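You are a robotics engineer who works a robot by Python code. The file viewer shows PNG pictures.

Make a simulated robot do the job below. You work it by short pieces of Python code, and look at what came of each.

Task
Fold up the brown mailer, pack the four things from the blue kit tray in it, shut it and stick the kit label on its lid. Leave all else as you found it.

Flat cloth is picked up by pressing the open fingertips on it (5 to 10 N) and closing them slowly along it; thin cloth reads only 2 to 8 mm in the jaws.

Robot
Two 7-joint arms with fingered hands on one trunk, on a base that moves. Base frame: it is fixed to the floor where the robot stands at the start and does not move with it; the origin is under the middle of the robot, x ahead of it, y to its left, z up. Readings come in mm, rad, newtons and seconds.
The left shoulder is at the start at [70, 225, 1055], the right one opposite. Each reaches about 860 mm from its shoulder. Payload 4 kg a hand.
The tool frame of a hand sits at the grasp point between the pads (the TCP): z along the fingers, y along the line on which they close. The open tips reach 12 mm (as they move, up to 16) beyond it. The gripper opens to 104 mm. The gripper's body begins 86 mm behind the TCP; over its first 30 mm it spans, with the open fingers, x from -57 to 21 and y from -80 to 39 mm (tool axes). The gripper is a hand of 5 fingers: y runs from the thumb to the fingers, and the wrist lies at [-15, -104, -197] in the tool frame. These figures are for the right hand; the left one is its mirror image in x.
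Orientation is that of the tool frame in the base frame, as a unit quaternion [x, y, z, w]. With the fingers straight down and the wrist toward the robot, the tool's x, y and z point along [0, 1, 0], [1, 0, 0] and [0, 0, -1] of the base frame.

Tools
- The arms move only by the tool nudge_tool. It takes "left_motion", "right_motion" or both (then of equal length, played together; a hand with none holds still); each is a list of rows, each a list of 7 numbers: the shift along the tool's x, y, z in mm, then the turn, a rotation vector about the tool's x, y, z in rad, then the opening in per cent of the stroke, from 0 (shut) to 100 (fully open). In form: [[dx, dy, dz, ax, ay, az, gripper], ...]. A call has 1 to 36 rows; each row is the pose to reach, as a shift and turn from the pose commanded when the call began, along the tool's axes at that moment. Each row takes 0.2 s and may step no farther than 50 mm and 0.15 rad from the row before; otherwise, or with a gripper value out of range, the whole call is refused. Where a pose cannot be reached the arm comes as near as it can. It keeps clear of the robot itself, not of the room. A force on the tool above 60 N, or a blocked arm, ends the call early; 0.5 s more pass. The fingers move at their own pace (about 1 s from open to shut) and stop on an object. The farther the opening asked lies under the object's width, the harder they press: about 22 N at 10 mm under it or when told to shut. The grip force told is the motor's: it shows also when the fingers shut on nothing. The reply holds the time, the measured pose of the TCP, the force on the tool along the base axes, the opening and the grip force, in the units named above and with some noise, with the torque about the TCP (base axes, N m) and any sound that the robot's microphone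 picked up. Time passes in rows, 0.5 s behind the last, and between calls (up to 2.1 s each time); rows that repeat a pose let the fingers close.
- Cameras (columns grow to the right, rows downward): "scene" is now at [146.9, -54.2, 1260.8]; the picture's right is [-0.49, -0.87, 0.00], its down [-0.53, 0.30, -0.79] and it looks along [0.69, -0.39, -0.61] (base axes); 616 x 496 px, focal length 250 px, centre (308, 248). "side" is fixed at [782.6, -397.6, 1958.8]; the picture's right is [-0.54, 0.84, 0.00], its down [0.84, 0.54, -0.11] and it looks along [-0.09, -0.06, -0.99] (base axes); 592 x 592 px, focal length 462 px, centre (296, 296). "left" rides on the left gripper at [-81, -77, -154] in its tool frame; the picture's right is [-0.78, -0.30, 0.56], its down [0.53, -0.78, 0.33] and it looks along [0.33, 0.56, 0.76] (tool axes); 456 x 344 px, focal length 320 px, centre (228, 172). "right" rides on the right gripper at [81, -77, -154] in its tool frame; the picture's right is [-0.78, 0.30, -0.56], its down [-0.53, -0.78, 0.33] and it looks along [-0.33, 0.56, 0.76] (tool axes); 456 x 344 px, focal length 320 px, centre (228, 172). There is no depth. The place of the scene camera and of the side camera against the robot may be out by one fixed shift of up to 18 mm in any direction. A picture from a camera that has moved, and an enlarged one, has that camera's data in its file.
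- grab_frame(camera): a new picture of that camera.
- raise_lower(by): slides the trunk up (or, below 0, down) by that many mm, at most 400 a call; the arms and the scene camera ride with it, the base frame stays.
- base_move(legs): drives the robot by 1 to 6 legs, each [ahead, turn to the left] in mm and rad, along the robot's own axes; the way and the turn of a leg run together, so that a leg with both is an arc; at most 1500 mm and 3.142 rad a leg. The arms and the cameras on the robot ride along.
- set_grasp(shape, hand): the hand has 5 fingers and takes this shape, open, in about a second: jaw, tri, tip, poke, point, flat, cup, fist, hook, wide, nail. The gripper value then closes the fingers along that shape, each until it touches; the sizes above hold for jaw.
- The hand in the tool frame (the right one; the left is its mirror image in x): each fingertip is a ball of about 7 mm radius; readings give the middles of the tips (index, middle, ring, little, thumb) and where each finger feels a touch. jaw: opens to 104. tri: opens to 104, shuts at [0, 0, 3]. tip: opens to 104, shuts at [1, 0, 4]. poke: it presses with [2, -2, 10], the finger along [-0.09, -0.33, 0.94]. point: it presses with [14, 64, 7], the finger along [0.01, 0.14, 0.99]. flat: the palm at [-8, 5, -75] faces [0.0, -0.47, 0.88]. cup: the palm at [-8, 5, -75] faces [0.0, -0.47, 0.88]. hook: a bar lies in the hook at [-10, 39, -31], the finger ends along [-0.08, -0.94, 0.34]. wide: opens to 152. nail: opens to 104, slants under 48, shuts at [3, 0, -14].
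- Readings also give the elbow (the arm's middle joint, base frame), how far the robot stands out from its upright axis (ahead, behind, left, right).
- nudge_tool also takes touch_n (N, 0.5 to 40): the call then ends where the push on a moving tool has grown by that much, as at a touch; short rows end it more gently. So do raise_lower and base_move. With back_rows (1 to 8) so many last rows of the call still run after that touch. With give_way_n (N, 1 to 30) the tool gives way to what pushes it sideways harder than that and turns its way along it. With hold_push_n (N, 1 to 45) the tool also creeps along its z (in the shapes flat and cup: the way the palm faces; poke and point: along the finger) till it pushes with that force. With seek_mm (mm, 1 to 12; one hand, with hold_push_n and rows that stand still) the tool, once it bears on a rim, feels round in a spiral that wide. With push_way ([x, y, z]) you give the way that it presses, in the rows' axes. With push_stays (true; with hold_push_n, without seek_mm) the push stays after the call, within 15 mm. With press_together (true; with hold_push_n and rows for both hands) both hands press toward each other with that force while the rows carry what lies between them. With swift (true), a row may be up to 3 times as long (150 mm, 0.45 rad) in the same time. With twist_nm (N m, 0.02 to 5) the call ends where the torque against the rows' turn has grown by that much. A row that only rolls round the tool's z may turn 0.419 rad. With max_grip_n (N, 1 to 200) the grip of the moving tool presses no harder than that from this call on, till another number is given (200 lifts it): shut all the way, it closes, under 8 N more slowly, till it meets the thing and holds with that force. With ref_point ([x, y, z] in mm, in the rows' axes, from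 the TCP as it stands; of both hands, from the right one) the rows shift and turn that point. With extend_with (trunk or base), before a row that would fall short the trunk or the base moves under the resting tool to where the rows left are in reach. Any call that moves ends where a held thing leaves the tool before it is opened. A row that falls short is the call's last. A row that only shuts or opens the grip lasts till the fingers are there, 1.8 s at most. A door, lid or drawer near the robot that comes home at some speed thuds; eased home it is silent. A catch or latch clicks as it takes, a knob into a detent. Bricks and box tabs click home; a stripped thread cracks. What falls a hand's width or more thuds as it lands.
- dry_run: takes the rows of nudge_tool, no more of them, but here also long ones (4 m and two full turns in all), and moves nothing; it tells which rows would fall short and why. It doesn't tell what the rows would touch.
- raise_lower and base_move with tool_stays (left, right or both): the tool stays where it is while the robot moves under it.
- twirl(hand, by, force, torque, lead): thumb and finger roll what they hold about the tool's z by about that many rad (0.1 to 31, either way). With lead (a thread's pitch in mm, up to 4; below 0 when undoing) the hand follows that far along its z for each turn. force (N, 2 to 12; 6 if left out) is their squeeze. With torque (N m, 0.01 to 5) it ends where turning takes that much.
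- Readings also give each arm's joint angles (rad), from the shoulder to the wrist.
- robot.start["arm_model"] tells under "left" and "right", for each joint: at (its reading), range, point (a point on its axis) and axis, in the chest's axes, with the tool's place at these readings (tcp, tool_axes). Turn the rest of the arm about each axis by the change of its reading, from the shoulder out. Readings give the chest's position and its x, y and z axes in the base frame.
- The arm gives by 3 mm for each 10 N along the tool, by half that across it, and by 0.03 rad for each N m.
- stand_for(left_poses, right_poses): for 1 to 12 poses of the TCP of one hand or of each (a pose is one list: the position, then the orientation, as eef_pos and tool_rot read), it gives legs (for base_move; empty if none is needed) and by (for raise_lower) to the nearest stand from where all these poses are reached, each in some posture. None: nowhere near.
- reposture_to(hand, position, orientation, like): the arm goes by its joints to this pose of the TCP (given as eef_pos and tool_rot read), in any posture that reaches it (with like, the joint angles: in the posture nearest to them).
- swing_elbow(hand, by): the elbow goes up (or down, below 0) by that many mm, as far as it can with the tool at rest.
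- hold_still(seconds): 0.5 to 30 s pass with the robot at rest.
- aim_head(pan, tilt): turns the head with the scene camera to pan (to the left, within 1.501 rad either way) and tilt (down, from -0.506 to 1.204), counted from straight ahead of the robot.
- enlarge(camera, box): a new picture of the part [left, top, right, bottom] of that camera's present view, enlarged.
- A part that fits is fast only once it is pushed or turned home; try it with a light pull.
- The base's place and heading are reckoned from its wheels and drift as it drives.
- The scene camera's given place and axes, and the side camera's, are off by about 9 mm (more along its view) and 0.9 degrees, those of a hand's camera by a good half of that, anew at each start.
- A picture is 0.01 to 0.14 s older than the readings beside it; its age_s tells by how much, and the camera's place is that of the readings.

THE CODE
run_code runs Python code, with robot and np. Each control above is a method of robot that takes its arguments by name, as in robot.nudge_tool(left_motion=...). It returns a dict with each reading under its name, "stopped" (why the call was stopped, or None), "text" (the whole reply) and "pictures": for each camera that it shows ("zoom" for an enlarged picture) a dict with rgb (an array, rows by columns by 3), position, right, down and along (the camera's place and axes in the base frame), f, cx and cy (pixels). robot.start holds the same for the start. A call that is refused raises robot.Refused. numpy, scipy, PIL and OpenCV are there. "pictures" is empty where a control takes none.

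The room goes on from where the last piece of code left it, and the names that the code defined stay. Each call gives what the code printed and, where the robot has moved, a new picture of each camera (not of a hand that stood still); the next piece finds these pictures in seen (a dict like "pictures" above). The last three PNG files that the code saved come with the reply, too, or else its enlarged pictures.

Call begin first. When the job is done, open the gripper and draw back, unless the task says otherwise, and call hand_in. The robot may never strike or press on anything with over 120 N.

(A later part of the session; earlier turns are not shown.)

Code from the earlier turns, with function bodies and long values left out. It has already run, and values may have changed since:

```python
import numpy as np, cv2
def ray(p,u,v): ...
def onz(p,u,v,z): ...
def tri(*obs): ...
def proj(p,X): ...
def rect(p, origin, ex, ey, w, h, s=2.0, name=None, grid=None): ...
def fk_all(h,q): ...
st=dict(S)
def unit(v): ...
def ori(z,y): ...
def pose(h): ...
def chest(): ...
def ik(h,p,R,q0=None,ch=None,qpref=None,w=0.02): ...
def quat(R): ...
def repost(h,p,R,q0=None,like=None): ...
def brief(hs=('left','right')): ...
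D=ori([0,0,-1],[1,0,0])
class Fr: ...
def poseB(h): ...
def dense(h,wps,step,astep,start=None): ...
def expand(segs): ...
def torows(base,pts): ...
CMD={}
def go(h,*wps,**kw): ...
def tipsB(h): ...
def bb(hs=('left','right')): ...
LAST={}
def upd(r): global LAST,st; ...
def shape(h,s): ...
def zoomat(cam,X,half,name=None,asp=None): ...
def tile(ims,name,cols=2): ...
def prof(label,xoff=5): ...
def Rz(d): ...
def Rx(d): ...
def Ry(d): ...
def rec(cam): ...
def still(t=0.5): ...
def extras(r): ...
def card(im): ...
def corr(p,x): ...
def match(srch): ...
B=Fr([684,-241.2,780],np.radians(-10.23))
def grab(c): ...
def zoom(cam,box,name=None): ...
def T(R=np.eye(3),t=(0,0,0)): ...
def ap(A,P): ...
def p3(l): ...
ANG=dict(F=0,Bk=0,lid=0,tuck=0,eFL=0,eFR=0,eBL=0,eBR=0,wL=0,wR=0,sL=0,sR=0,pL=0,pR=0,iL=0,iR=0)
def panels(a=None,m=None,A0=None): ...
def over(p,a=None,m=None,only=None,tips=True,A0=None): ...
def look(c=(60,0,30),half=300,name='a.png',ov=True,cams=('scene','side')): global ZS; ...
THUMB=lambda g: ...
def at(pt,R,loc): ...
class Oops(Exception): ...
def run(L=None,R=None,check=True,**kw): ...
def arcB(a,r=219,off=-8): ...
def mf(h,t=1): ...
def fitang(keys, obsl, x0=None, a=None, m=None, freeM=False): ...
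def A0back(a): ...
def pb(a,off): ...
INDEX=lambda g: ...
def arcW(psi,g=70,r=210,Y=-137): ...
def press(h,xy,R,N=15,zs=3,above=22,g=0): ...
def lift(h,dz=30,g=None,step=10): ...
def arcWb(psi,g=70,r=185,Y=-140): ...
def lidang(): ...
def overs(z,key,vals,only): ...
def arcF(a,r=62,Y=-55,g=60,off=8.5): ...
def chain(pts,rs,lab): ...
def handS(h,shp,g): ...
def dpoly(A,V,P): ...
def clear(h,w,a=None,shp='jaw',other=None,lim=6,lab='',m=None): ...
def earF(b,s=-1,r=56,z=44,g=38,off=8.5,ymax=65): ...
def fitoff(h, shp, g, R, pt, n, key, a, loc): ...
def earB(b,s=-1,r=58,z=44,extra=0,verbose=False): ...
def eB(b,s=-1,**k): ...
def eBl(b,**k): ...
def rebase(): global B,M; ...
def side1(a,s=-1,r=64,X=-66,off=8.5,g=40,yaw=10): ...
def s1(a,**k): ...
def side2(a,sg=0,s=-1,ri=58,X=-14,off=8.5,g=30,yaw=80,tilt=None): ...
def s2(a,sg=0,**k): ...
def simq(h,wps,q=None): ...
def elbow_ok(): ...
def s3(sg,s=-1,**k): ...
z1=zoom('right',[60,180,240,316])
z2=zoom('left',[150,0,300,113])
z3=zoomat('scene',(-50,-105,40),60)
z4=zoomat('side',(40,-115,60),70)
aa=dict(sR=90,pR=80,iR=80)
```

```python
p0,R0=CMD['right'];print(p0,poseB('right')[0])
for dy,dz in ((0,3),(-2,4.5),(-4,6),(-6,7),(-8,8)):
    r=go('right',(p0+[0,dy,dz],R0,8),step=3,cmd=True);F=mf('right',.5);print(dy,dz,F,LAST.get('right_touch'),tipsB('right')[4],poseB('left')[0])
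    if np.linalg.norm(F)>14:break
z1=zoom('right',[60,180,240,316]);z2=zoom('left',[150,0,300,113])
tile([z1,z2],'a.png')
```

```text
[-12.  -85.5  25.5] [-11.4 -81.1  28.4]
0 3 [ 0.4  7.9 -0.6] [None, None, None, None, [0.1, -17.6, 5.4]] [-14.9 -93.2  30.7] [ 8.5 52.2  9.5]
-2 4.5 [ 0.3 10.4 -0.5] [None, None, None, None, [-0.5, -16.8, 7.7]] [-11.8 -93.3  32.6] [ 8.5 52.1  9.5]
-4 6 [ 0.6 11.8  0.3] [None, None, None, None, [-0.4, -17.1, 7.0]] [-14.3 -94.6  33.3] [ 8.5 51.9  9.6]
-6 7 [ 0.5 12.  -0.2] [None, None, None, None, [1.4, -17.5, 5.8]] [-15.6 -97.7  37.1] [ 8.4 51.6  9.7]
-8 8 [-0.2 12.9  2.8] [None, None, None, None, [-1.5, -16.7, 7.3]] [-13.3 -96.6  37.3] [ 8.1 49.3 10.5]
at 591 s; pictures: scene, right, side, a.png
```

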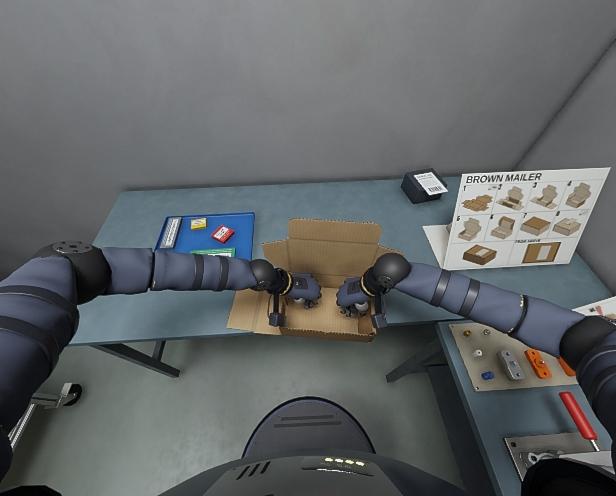

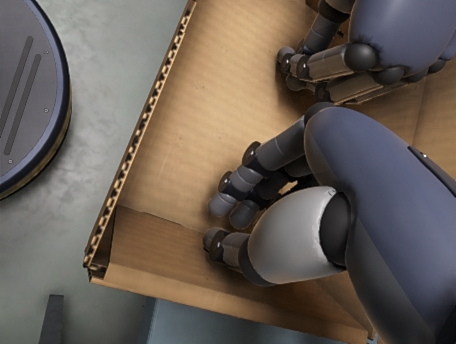

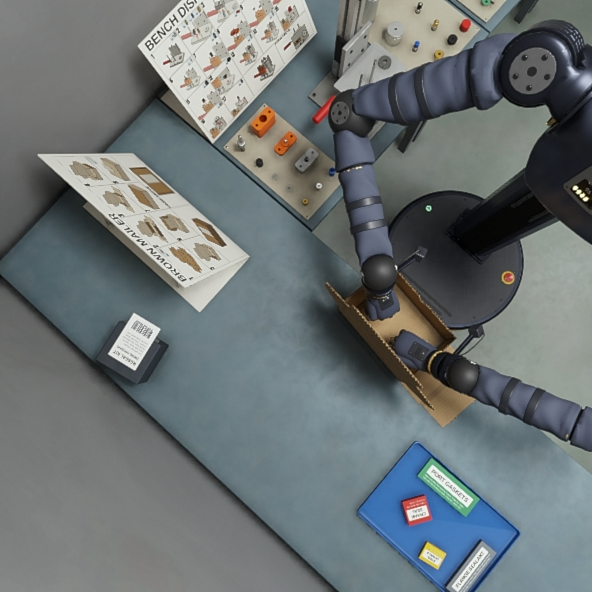

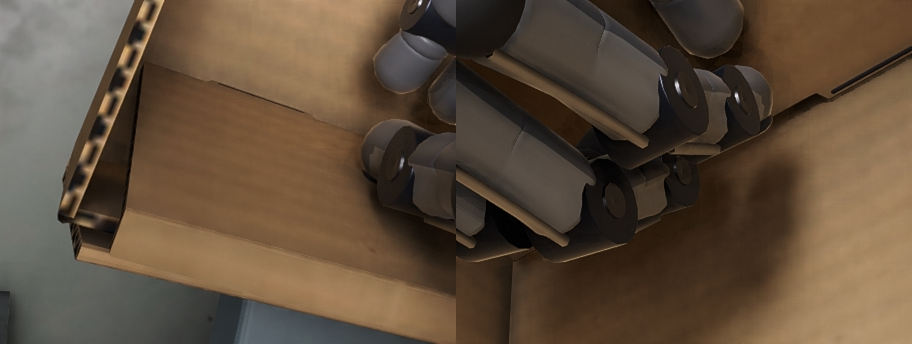

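```python
go('right',(p0+[0,4,4],R0,8),step=4,cmd=True)
go('right',*[s3(sg) for sg in (155,145,135)],*[s2(90,sg,g=10) for sg in (125,115,105,95,85)],step=8);print(mf('right'),LAST.get('right_touch'))
ANG.update(pR=50,iR=50)
look(c=(0,-100,50),half=150)
tile([over(z) for z in ZS.values()]+[over(grab('right')),over(grab('left'))],'a.png')
```

```text
[-0.1  0.   0.1] None
at 597 s; pictures: scene, right, side, a.png
```

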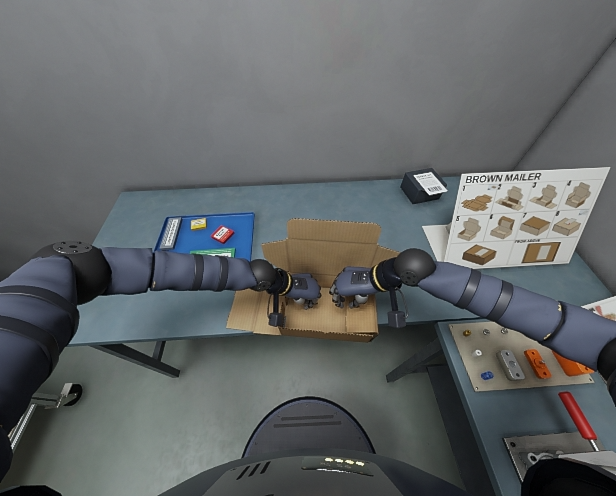

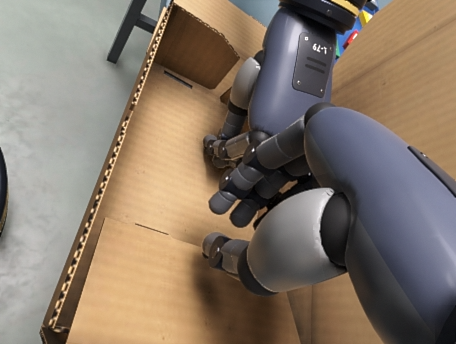

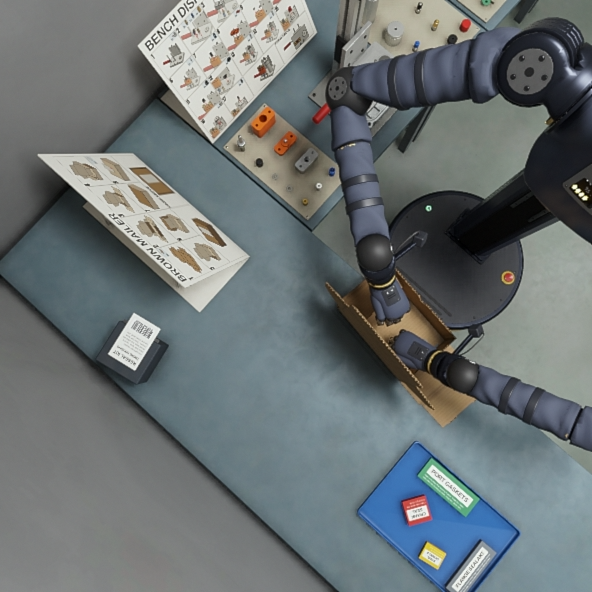

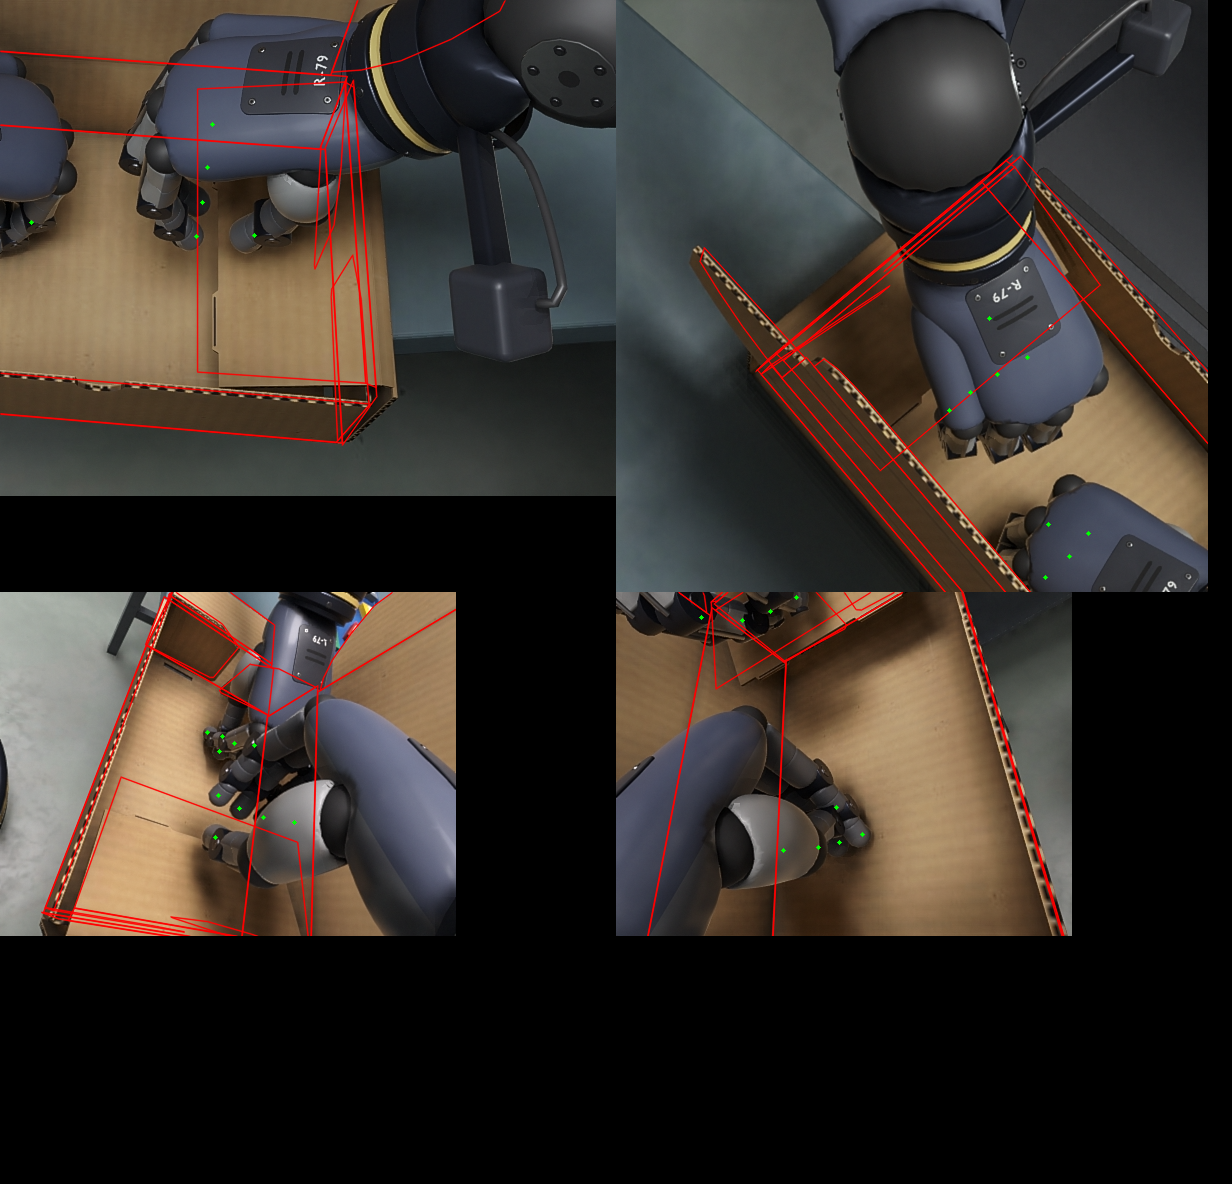

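```python
p,R=poseB('right');go('right',(p+[0,-20,60],R,10),step=20)
CAMP={'right':np.array([81,-77,-154.]),'left':np.array([-81,-77,-154.])}
w=(np.array([-30,-215,135.]),Rz(55)@Ry(-10)@D,100)
go('right',(w[0]+[10,40,20],Rz(70)@D,10),(w[0],w[1],10));bb('right');elbow_ok()
z1=zoomat('right',(0,-100,60),110);z2=zoomat('scene',(0,-90,60),110);z3=zoomat('side',(0,-90,60),130)
tile([z1,z2,z3],'a.png',3)
```

```text
right pB [ -30.3 -216.2  135.3] FB [ 0.3  1.4 -0.1] open 10.8 g 0.1 q [0.26, 1.48, -1.0, 2.13, -1.88, 0.2, 2.88] elb [202.1, -661.8, 1262.2]
elbow [ 202.1 -661.8 1262.2] to pins 301
at 600 s; pictures: scene, right, side, a.png
```

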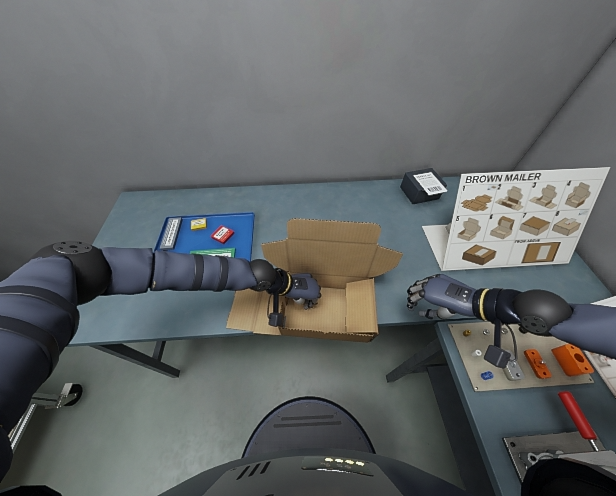

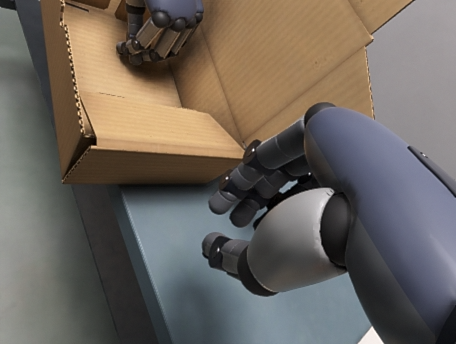

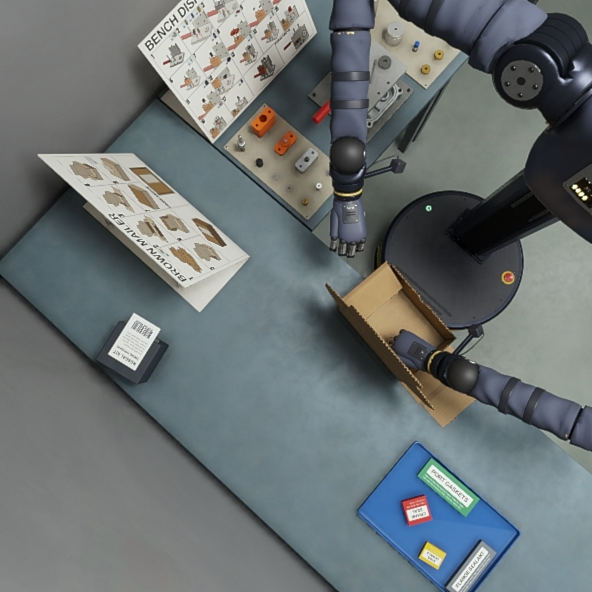

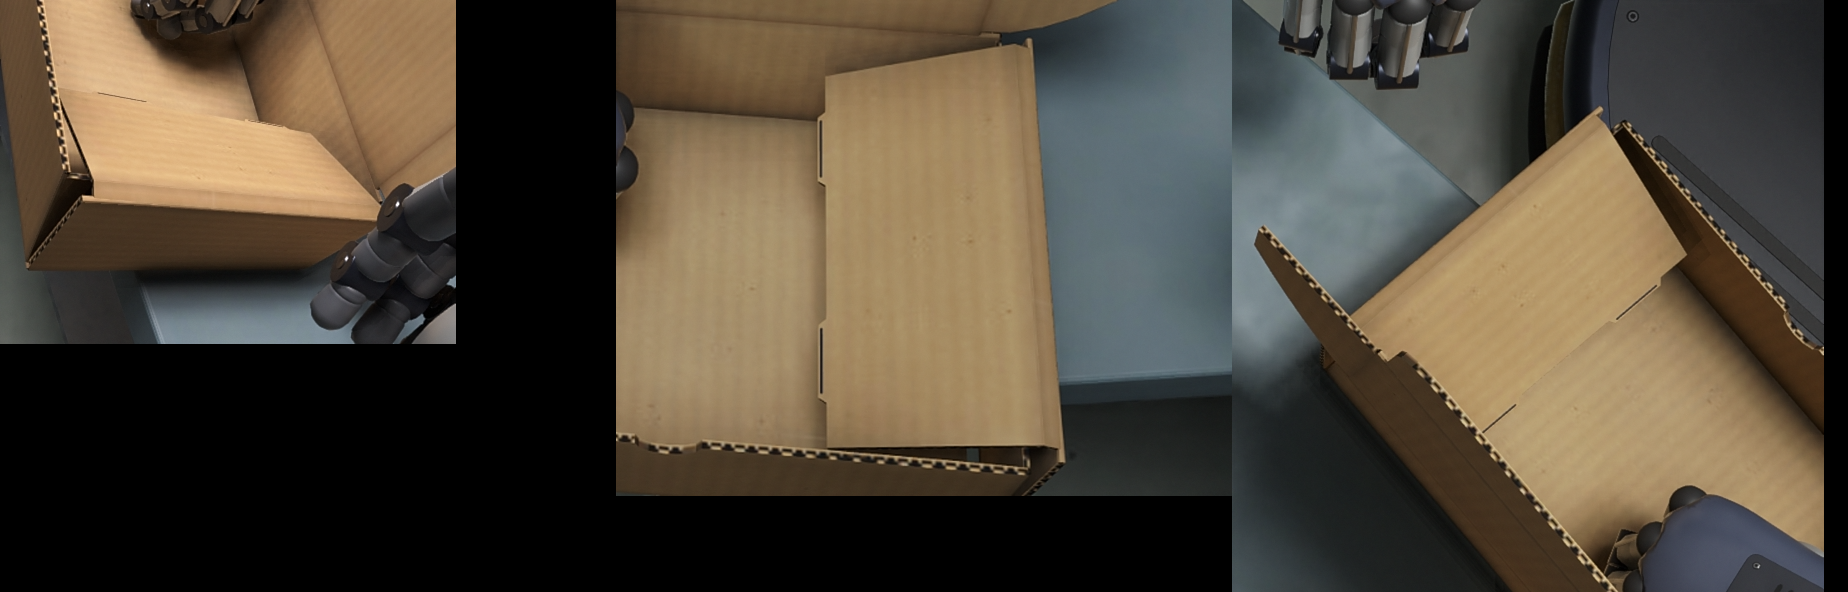

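```python
x=fitang(['sR','iR','F'],[(z2,'iR',1,211,447),(z2,'iR',2,209,76),(z2,'sR',1,446,462),(z2,'sR',2,414,41),(z2,'F',2,412,468),(z3,'iR',1,455,254),(z3,'sR',1,368,109),(z3,'F',2,390,124),(z1,'sR',1,83,198),(z1,'F',2,66,175),(z1,'sR',0,29,268),(z1,'iR',2,304,132),(z3,'wR',5,29,229)],a=dict(pR=75,iR=40),freeM=True)
M=list(x[3:]);ANG.update(sR=x[0],pR=75,iR=x[1],F=x[2])
tile([over(z) for z in (z1,z2,z3)],'a.png',3)
```

```text
{'sR': 84.6, 'iR': 45.6, 'F': 86.5} [ 1.2 -1.3  0.2] res [ 3.9 -0.2  1.   0.1  2.  -3.6 -2.  -3.6  5.6 -1.2  2.8  0.5  6.2  0.1  5.8 -2.4  0.8 -1.4  3.9 -2.9 -1.2 -0.5  6.1  2.1  5.1 -0.8]
at 600 s; pictures: a.png
```

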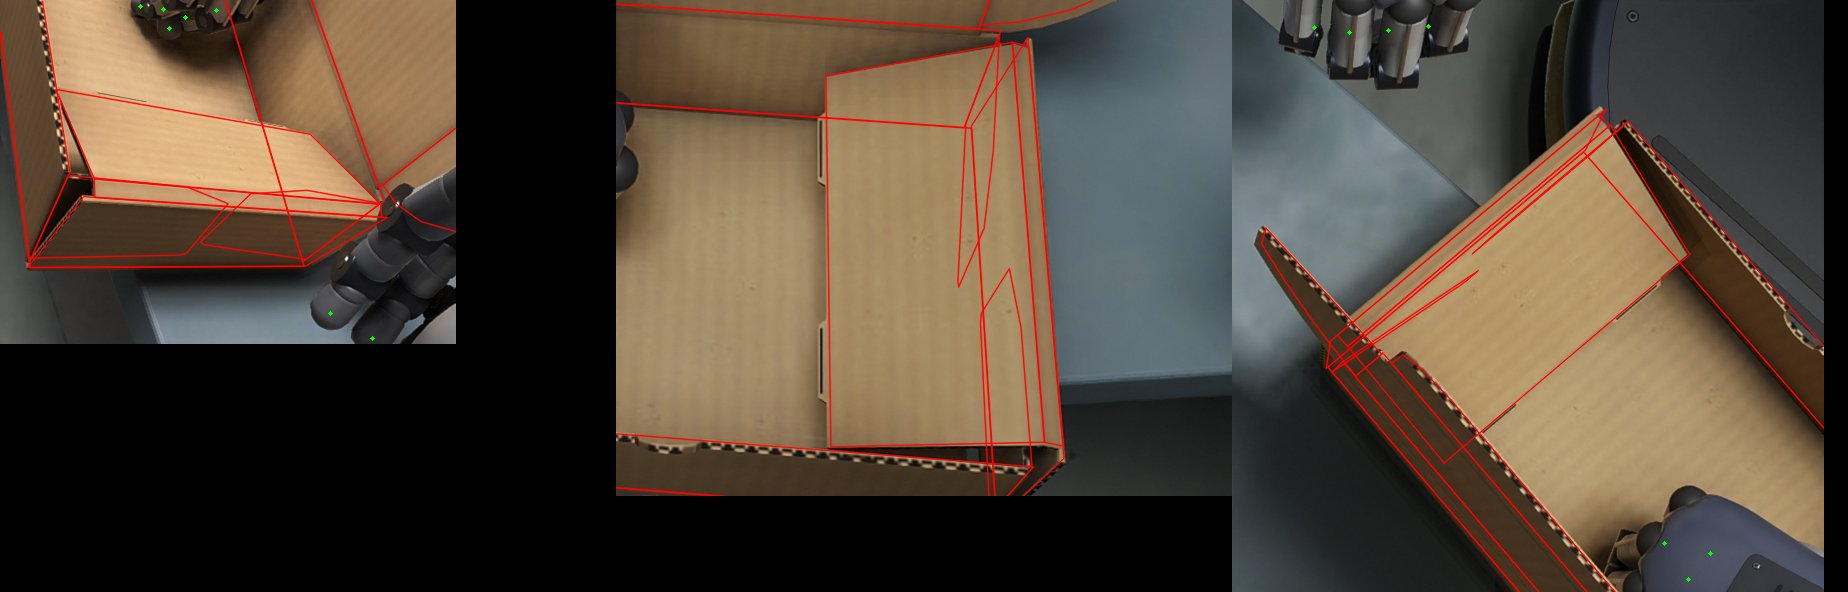

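```python
rebase()
def sq(sg,s=-1,X=-6,ri=60,dY=0,g=None,dz=0):
    n='R' if s<0 else 'L'
    A=panels({'s'+n:90,'p'+n:min(sg*.6,90),'i'+n:sg-min(sg*.6,90)})['i'+n][0]
    f=ap(A,[X,s*ri,-8.5]);ty=s*(121.3+8.5)
    gap=abs(f[1]-ty);gg=(gap-14)/1.05
    return (np.array([X,(f[1]+ty)/2+s*dY,f[2]+4+dz]),Rz(-s*90)@D,float(gg if g is None else g))
for sg in (120,135,150,164,180):
    w=sq(sg);print(w[0],round(w[2]));clear('right',w,dict(sR=90,pR=min(sg*.6,90),iR=sg-min(sg*.6,90)),lim=5,lab=sg,other=('jaw',0))
w0=sq(118,g=72,dY=8,dz=8);clear('right',w0,lim=6)
q,e,er,pts=ik('right',B.w(w0[0]+[0,0,70]),B.R@w0[1],q0=np.array([0.6,0.9,-1.1,1.9,1.2,-0.9,-0.4]));print(np.round(q,2).tolist(),e,pts[3])
go('right',(w0[0]+[0,0,70],w0[1],72),w0,sq(150),sq(180),dry=True)
```

```text
box in table frame [-63.3  -9.5   0. ] -7.2
[ -6.  -94.1  60.5] 55
120 thumb-eFR 3; thumb-sR 0; index-iR 0; middle-iR 0; ring-iR 4
[ -6.  -97.9  45.7] 47
135 thumb-eFR 3; thumb-sR 0; index-iR 0; middle-iR 0; ring-iR 3
[  -6.  -103.4   33.3] 37
150 thumb-eFR 3; thumb-sR 0; index-iR -0; middle-iR -0; ring-iR 2
[  -6.  -109.7   25.7] 25
164 thumb-eFR 3; thumb-sR 0; index-iR -0; little-iR 4; middle-iR -0; ring-iR 1
[  -6.  -117.8   21. ] 10
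180 little-eBR -1; middle-eBR -4; ring-eBR -3; index-eFR 3; thumb-eFR 3; thumb-sR 0; index-iR -1; little-iR -1; middle-iR -1; ring-iR -1
 
[0.64, 0.98, -1.02, 1.95, 1.45, -0.98, -0.73] 0.0017372775593048188 [ 316.  -618.9 1151. ]
  dry: every row is in reach
at 600 s; pictures: scene, side
```

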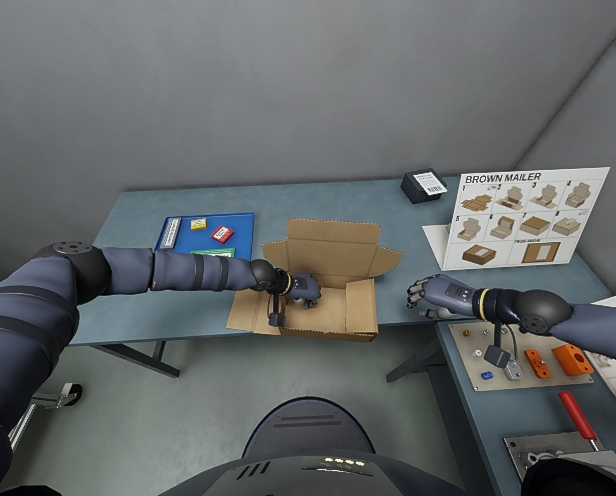

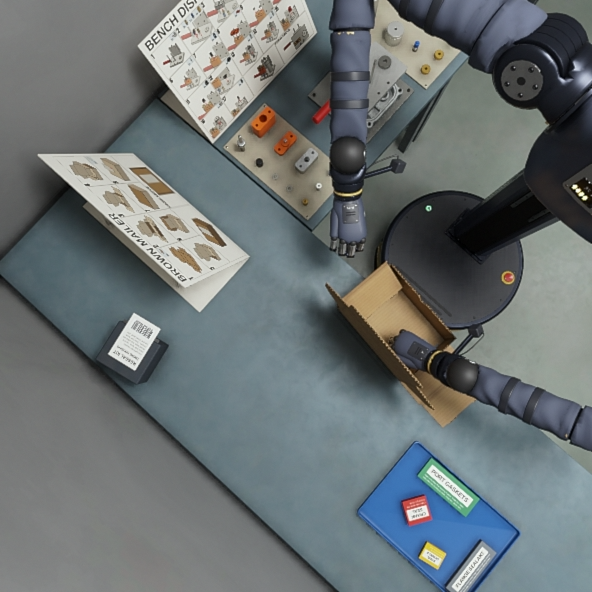

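```python
go('right',(w0[0]+[-10,-30,70],Rz(80)@D,72),(w0[0]+[0,0,55],w0[1],72),max_grip_n=200)
go('right',w0,step=12);bb('right')
for sg in (120,128,136,144,152,158,164):
    w=sq(sg);go('right',w,w,step=6);print(sg,B.R.T@st['right_contact_force'],st['right_opening'],st['right_gripper_force'],LAST.get('right_touch'))
ANG.update(sR=90,pR=90,iR=74)
tile([over(grab('right')),over(grab('left')),over(zoomat('scene',(0,-90,50),110))],'a.png',3)
```

```text
right pB [  -7.  -100.7   69.4] FB [ 0.3 -0.5 -0.6] open 75.6 g 0.0 q [0.58, 0.92, -1.1, 1.8, -1.72, 0.86, 2.29] elb [318.9, -605.4, 1127.7]
  >> stopped in row 3 (right hand): the held thing left the tool; the commanded pose is now the measured one
Traceback (most recent call last):
  File "code74", line 5, in <module>
    w=sq(sg);go('right',w,w,step=6);print(sg,B.R.T@st['right_contact_force'],st['right_opening'],st['right_gripper_force'],LAST.get('right_touch'))
             ~~^^^^^^^^^^^^^^^^^^^^
  File "code12", line 53, in go
    def go(h,*wps,**kw): return run(**{('L' if h=='left' else 'R'):list(wps)},**kw)
                                ~~~^^^^^^^^^^^^^^^^^^^^^^^^^^^^^^^^^^^^^^^^^^^^^^^^
  File "code22", line 13, in run
    if r['stopped'] and not('touch_n' in kw or 'twist_nm' in kw): raise Oops('stopped '+str(r['stopped']))
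                                                                  ^^^^^^^^^^^^^^^^^^^^^^^^^^^^^^^^^^^^^^^^
Oops: stopped stopped in row 3 (right hand): the held thing left the tool; the commanded pose is now the measured one
at 604 s; pictures: scene, right, side
```

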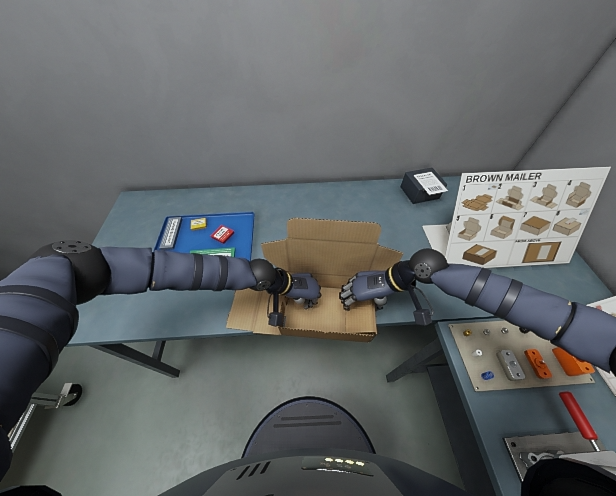

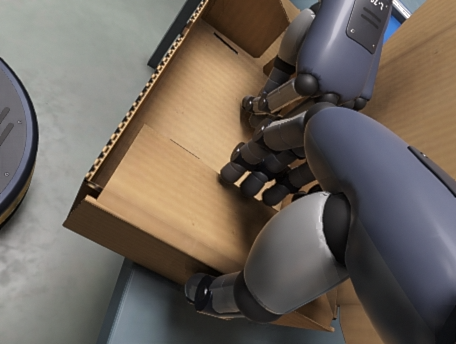

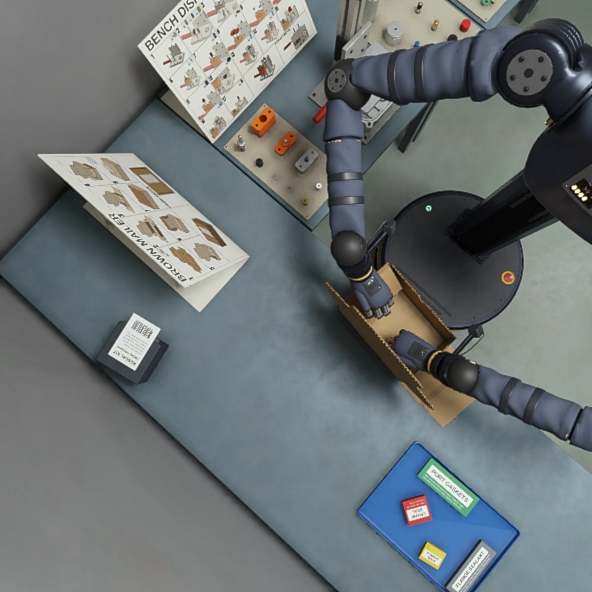

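```python
def gos(h,w,n=2,**kw):
    for k in range(4):
        try: return go(h,*([w]*n),**kw)
        except Oops as e:
            if 'held thing left' not in str(e): raise
bb('right')
for sg in (120,128,136,144,152,158,164):
    w=sq(sg);gos('right',w,step=6);print(sg,poseB('right')[0],B.R.T@st['right_contact_force'],st['right_opening'],st['right_gripper_force'],LAST.get('right_touch'))
ANG.update(sR=90,pR=90,iR=74)
tile([over(grab('right')),over(grab('left')),over(zoomat('scene',(0,-90,50),110))],'a.png',3)
```

```text
right pB [ -4.2 -95.4  60.7] FB [ 0.2 -0.7  0.7] open 57.6 g 0.1 q [0.57, 0.89, -1.11, 1.78, -1.74, 0.86, 2.28] elb [322.6, -595.6, 1120.5]
    right_touch [None, None, None, None, [1.0, -31.2, 2.7]]
120 [ -6.2 -93.1  59.9] [ 0.2 -0.7  1. ] 57.8 0.1 [None, None, None, None, [-1.4, -30.7, 2.8]]
128 [ -6.6 -97.8  53. ] [ 0.2 -0.9 -0.1] 53.9 0.0 [None, None, None, None, [0.1, -28.5, 2.0]]
136 [  -6.1 -101.2   44.4] [-0.4 -2.8  3. ] 43.5 2.5 [None, None, None, None, [-0.2, -24.1, 2.6]]
144 [ -5.5 -99.2  38.2] [ 0.  -3.1  1.9] 44.7 2.2 [None, None, [-27.4, 20.0, 3.7], None, [-0.3, -27.3, 3.2]]
152 [  -5.8 -103.6   33.8] [-0.4 -4.   3.9] 35.2 2.7 [[6.3, 16.2, 6.1], None, None, None, [-0.2, -19.0, 2.1]]
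158 [  -7.3 -106.6   27.2] [ 0.2 -2.4  2.8] 30.6 2.5 [[5.8, 14.2, 4.7], None, None, None, [-0.4, -16.0, 2.9]]
164 [  -6.1 -109.4   24. ] [-0.9 -2.5  2.1] 27.9 8.1 [[6.0, 14.7, 4.1], [-10.9, 14.0, 4.9], [-26.9, 13.4, 1.9], None, [0.2, -13.4, 1.9]]
at 613 s; pictures: scene, right, side, a.png
```

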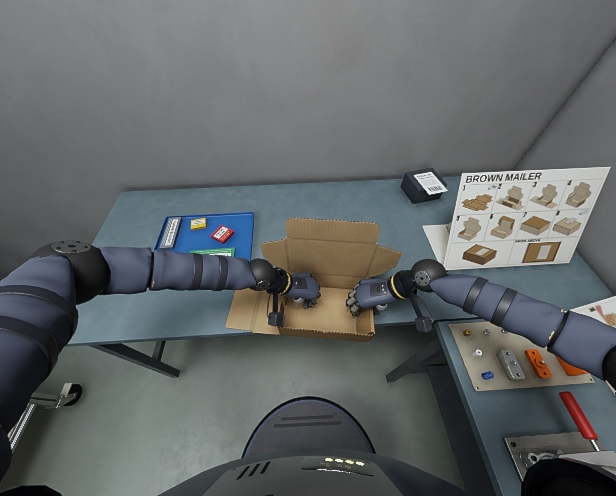

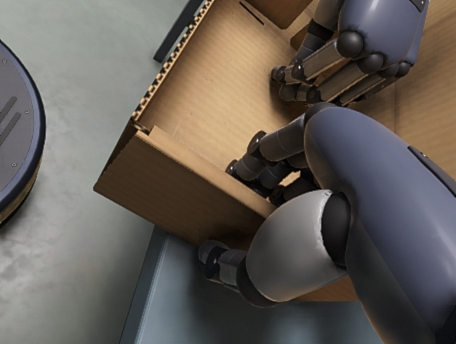

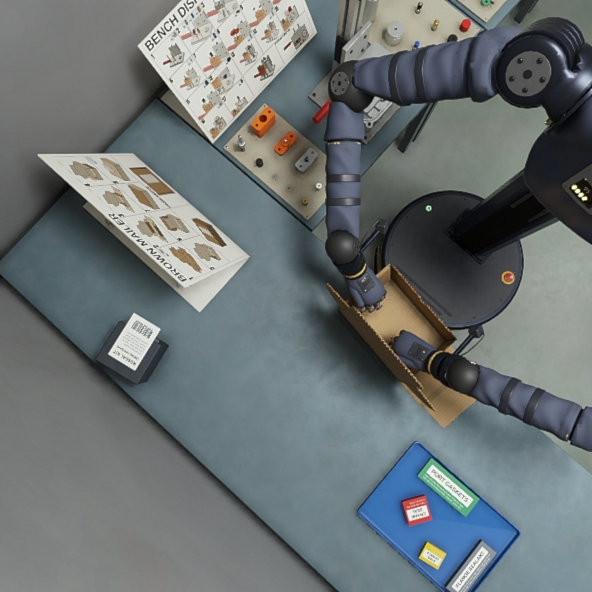

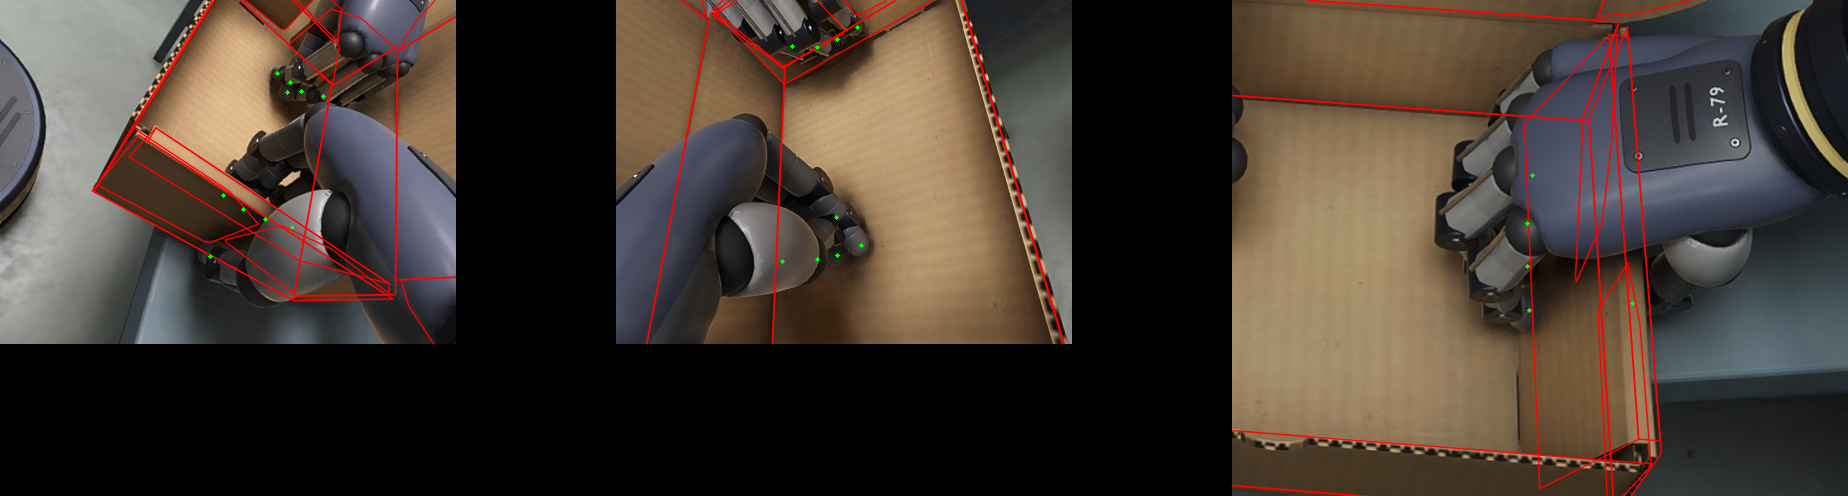

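```python
p,R=CMD['right'] if 'right' in CMD else poseB('right')
w=(p+[0,-3,-1],R,0);gos('right',w,n=6,step=6,cmd=True)
print(poseB('right')[0],B.R.T@st['right_contact_force'],st['right_opening'],st['right_gripper_force'],LAST.get('right_touch'))
still(1.5);print(poseB('right')[0],B.R.T@st['right_contact_force'],st['right_opening'],st['right_gripper_force'],LAST.get('right_touch'));extras(LAST)
tile([grab('right'),zoom('left',[130,0,310,136]),zoomat('scene',(0,-90,50),110)],'a.png',3)
```

```text
[  -6.4 -112.1   24.8] [-1.5 -2.9  2.2] 22.2 22.1 [[6.7, 11.9, 4.7], [-10.8, 12.1, 3.3], [-27.4, 10.6, 0.7], None, [0.0, -11.5, 1.8]]
[  -6.2 -112.6   24.8] [-1.1 -3.   3.3] 21.4 21.8 [[5.9, 10.6, 4.4], [-9.6, 12.0, 4.0], [-28.2, 9.8, 0.0], None, [-0.7, -10.2, 2.3]]
at 615 s; pictures: scene, right, side, a.png
```

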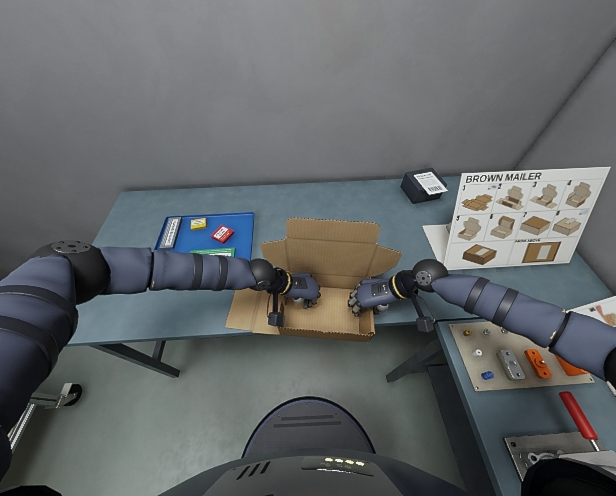

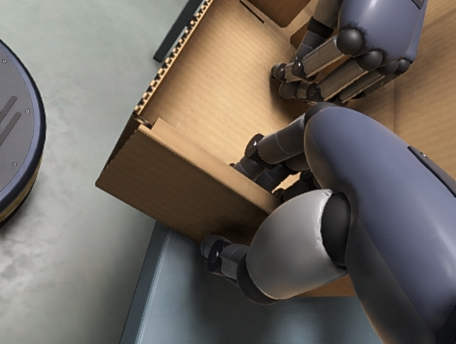

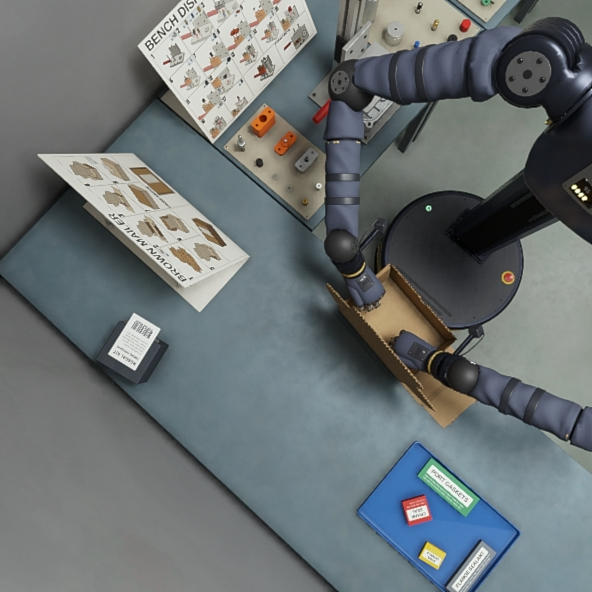

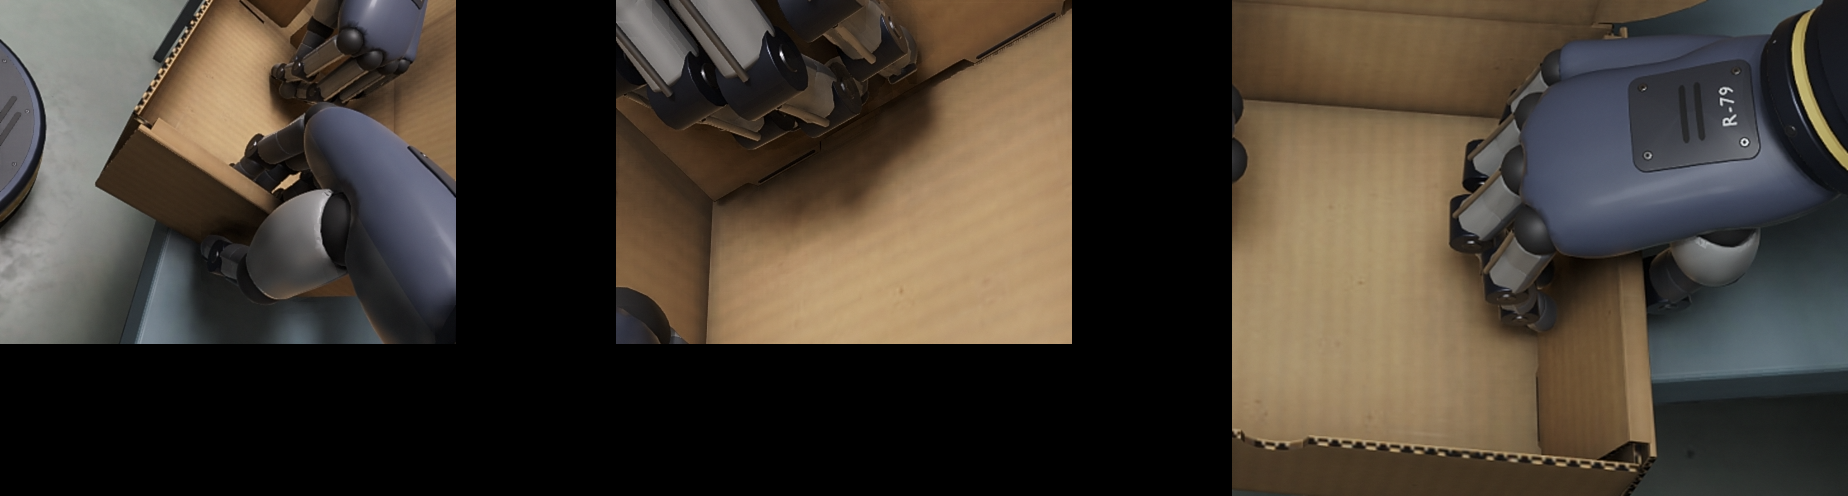

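```python
p,R=CMD['right']
def rep(h): print(poseB(h)[0],'F',B.R.T@st[h+'_contact_force'],'T',np.round(B.R.T@st[h+'_torque'],2).tolist(),st[h+'_opening'],st[h+'_gripper_force'],LAST.get(h+'_touch'))
for t in (-3,-6,-9):
    gos('right',(p+[0,-1.5,0],Rz(90)@Ry(t)@D,0),n=3,cmd=True,astep=0.03);rep('right')
    if st['right_opening']<12:break
tile([grab('right'),zoom('left',[130,0,310,136]),zoomat('scene',(0,-90,50),110)],'a.png',3)
```

```text
[  -6.3 -114.2   23.7] F [-2.8 -2.7  1.8] T [-0.03, 0.03, 0.02] 20.5 22.1 [[5.9, 11.0, 4.5], [-10.0, 10.2, 3.3], [-26.9, 10.4, -0.3], None, [0.5, -9.0, 2.3]]
[  -5.3 -114.7   23.2] F [-1.7 -4.5  2.4] T [-0.13, 0.05, -0.04] 20.1 21.8 [[5.6, 10.6, 3.2], [-11.4, 9.8, 1.9], [-27.6, 9.9, -0.8], None, [-0.3, -8.3, 1.7]]
[  -5.6 -115.7   24. ] F [-1.5 -5.3  1.2] T [-0.12, 0.02, -0.01] 19.7 22.3 [[5.7, 9.3, 2.9], [-10.9, 8.8, 0.9], [-27.1, 8.3, -1.2], None, [-0.3, -7.0, 2.2]]
at 619 s; pictures: scene, right, side, a.png
```

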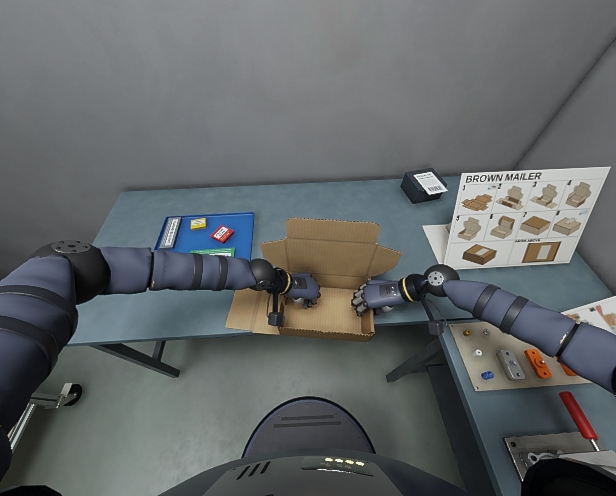

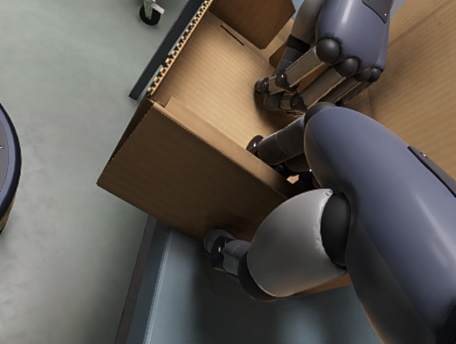

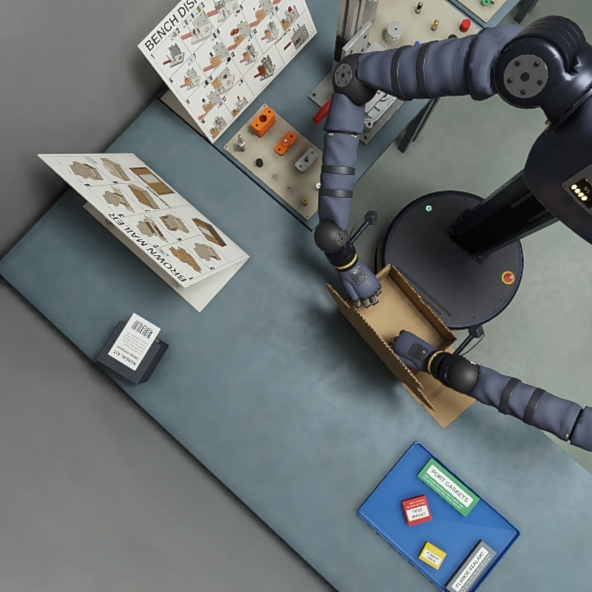

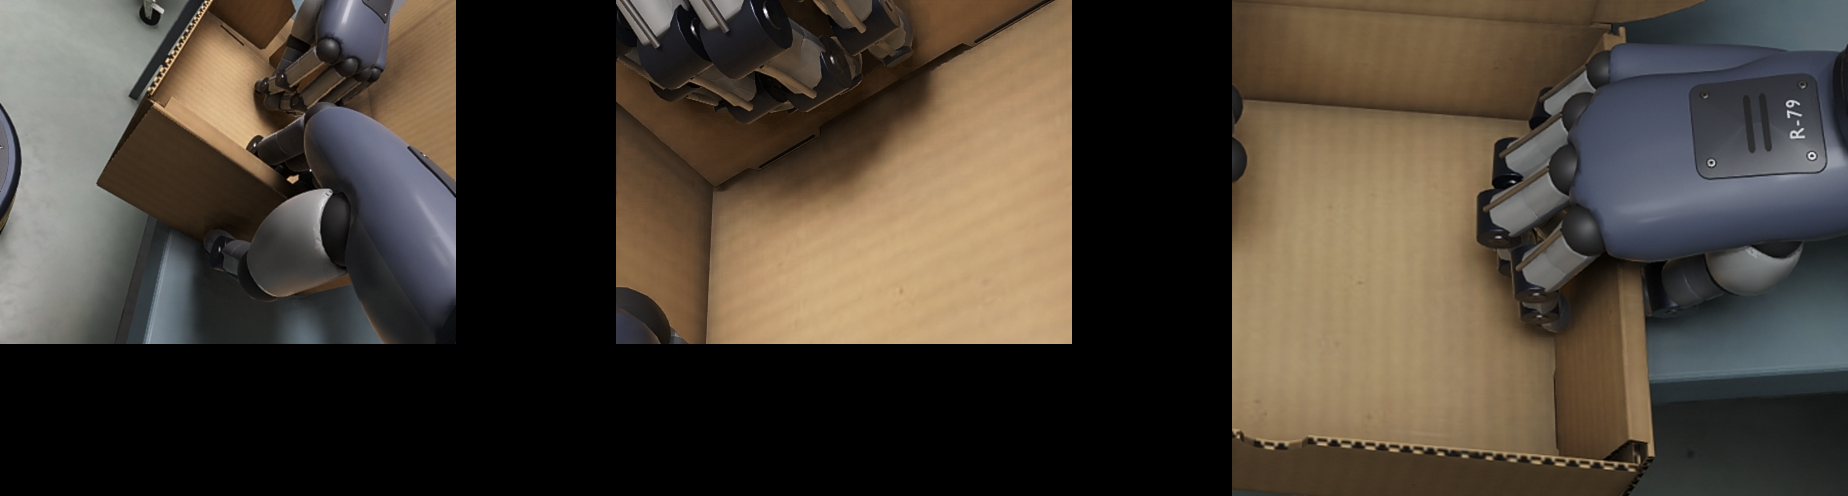

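```python
p,R=CMD['right']
for dy in (-2,-4,-6,-8):
    gos('right',(p+[0.5,dy,0],R,0),n=3,cmd=True);rep('right')
    if st['right_opening']<12 or (B.R.T@st['right_contact_force'])[1]>9:break
tile([grab('right'),zoom('left',[130,0,310,136]),zoomat('scene',(0,-90,50),110)],'a.png',3)
```

```text
[  -6.7 -116.8   24.1] F [-1.4 -5.8 -0.1] T [-0.05, -0.01, 0.02] 16.6 22.0 [[5.0, 6.0, 2.3], [-10.9, 6.1, 0.2], [-26.5, 6.2, -2.2], None, [-0.3, -4.7, 2.1]]
[  -6.2 -118.6   25.9] F [-1.8 -3.1  1. ] T [-0.03, 0.01, 0.08] 11.2 22.4 [[5.3, 5.5, 2.0], [-10.5, 5.1, 0.7], [-27.0, 5.9, -1.2], [-42.3, 7.3, -13.5], [-0.2, -4.3, 2.3]]
at 621 s; pictures: scene, right, side, a.png
```

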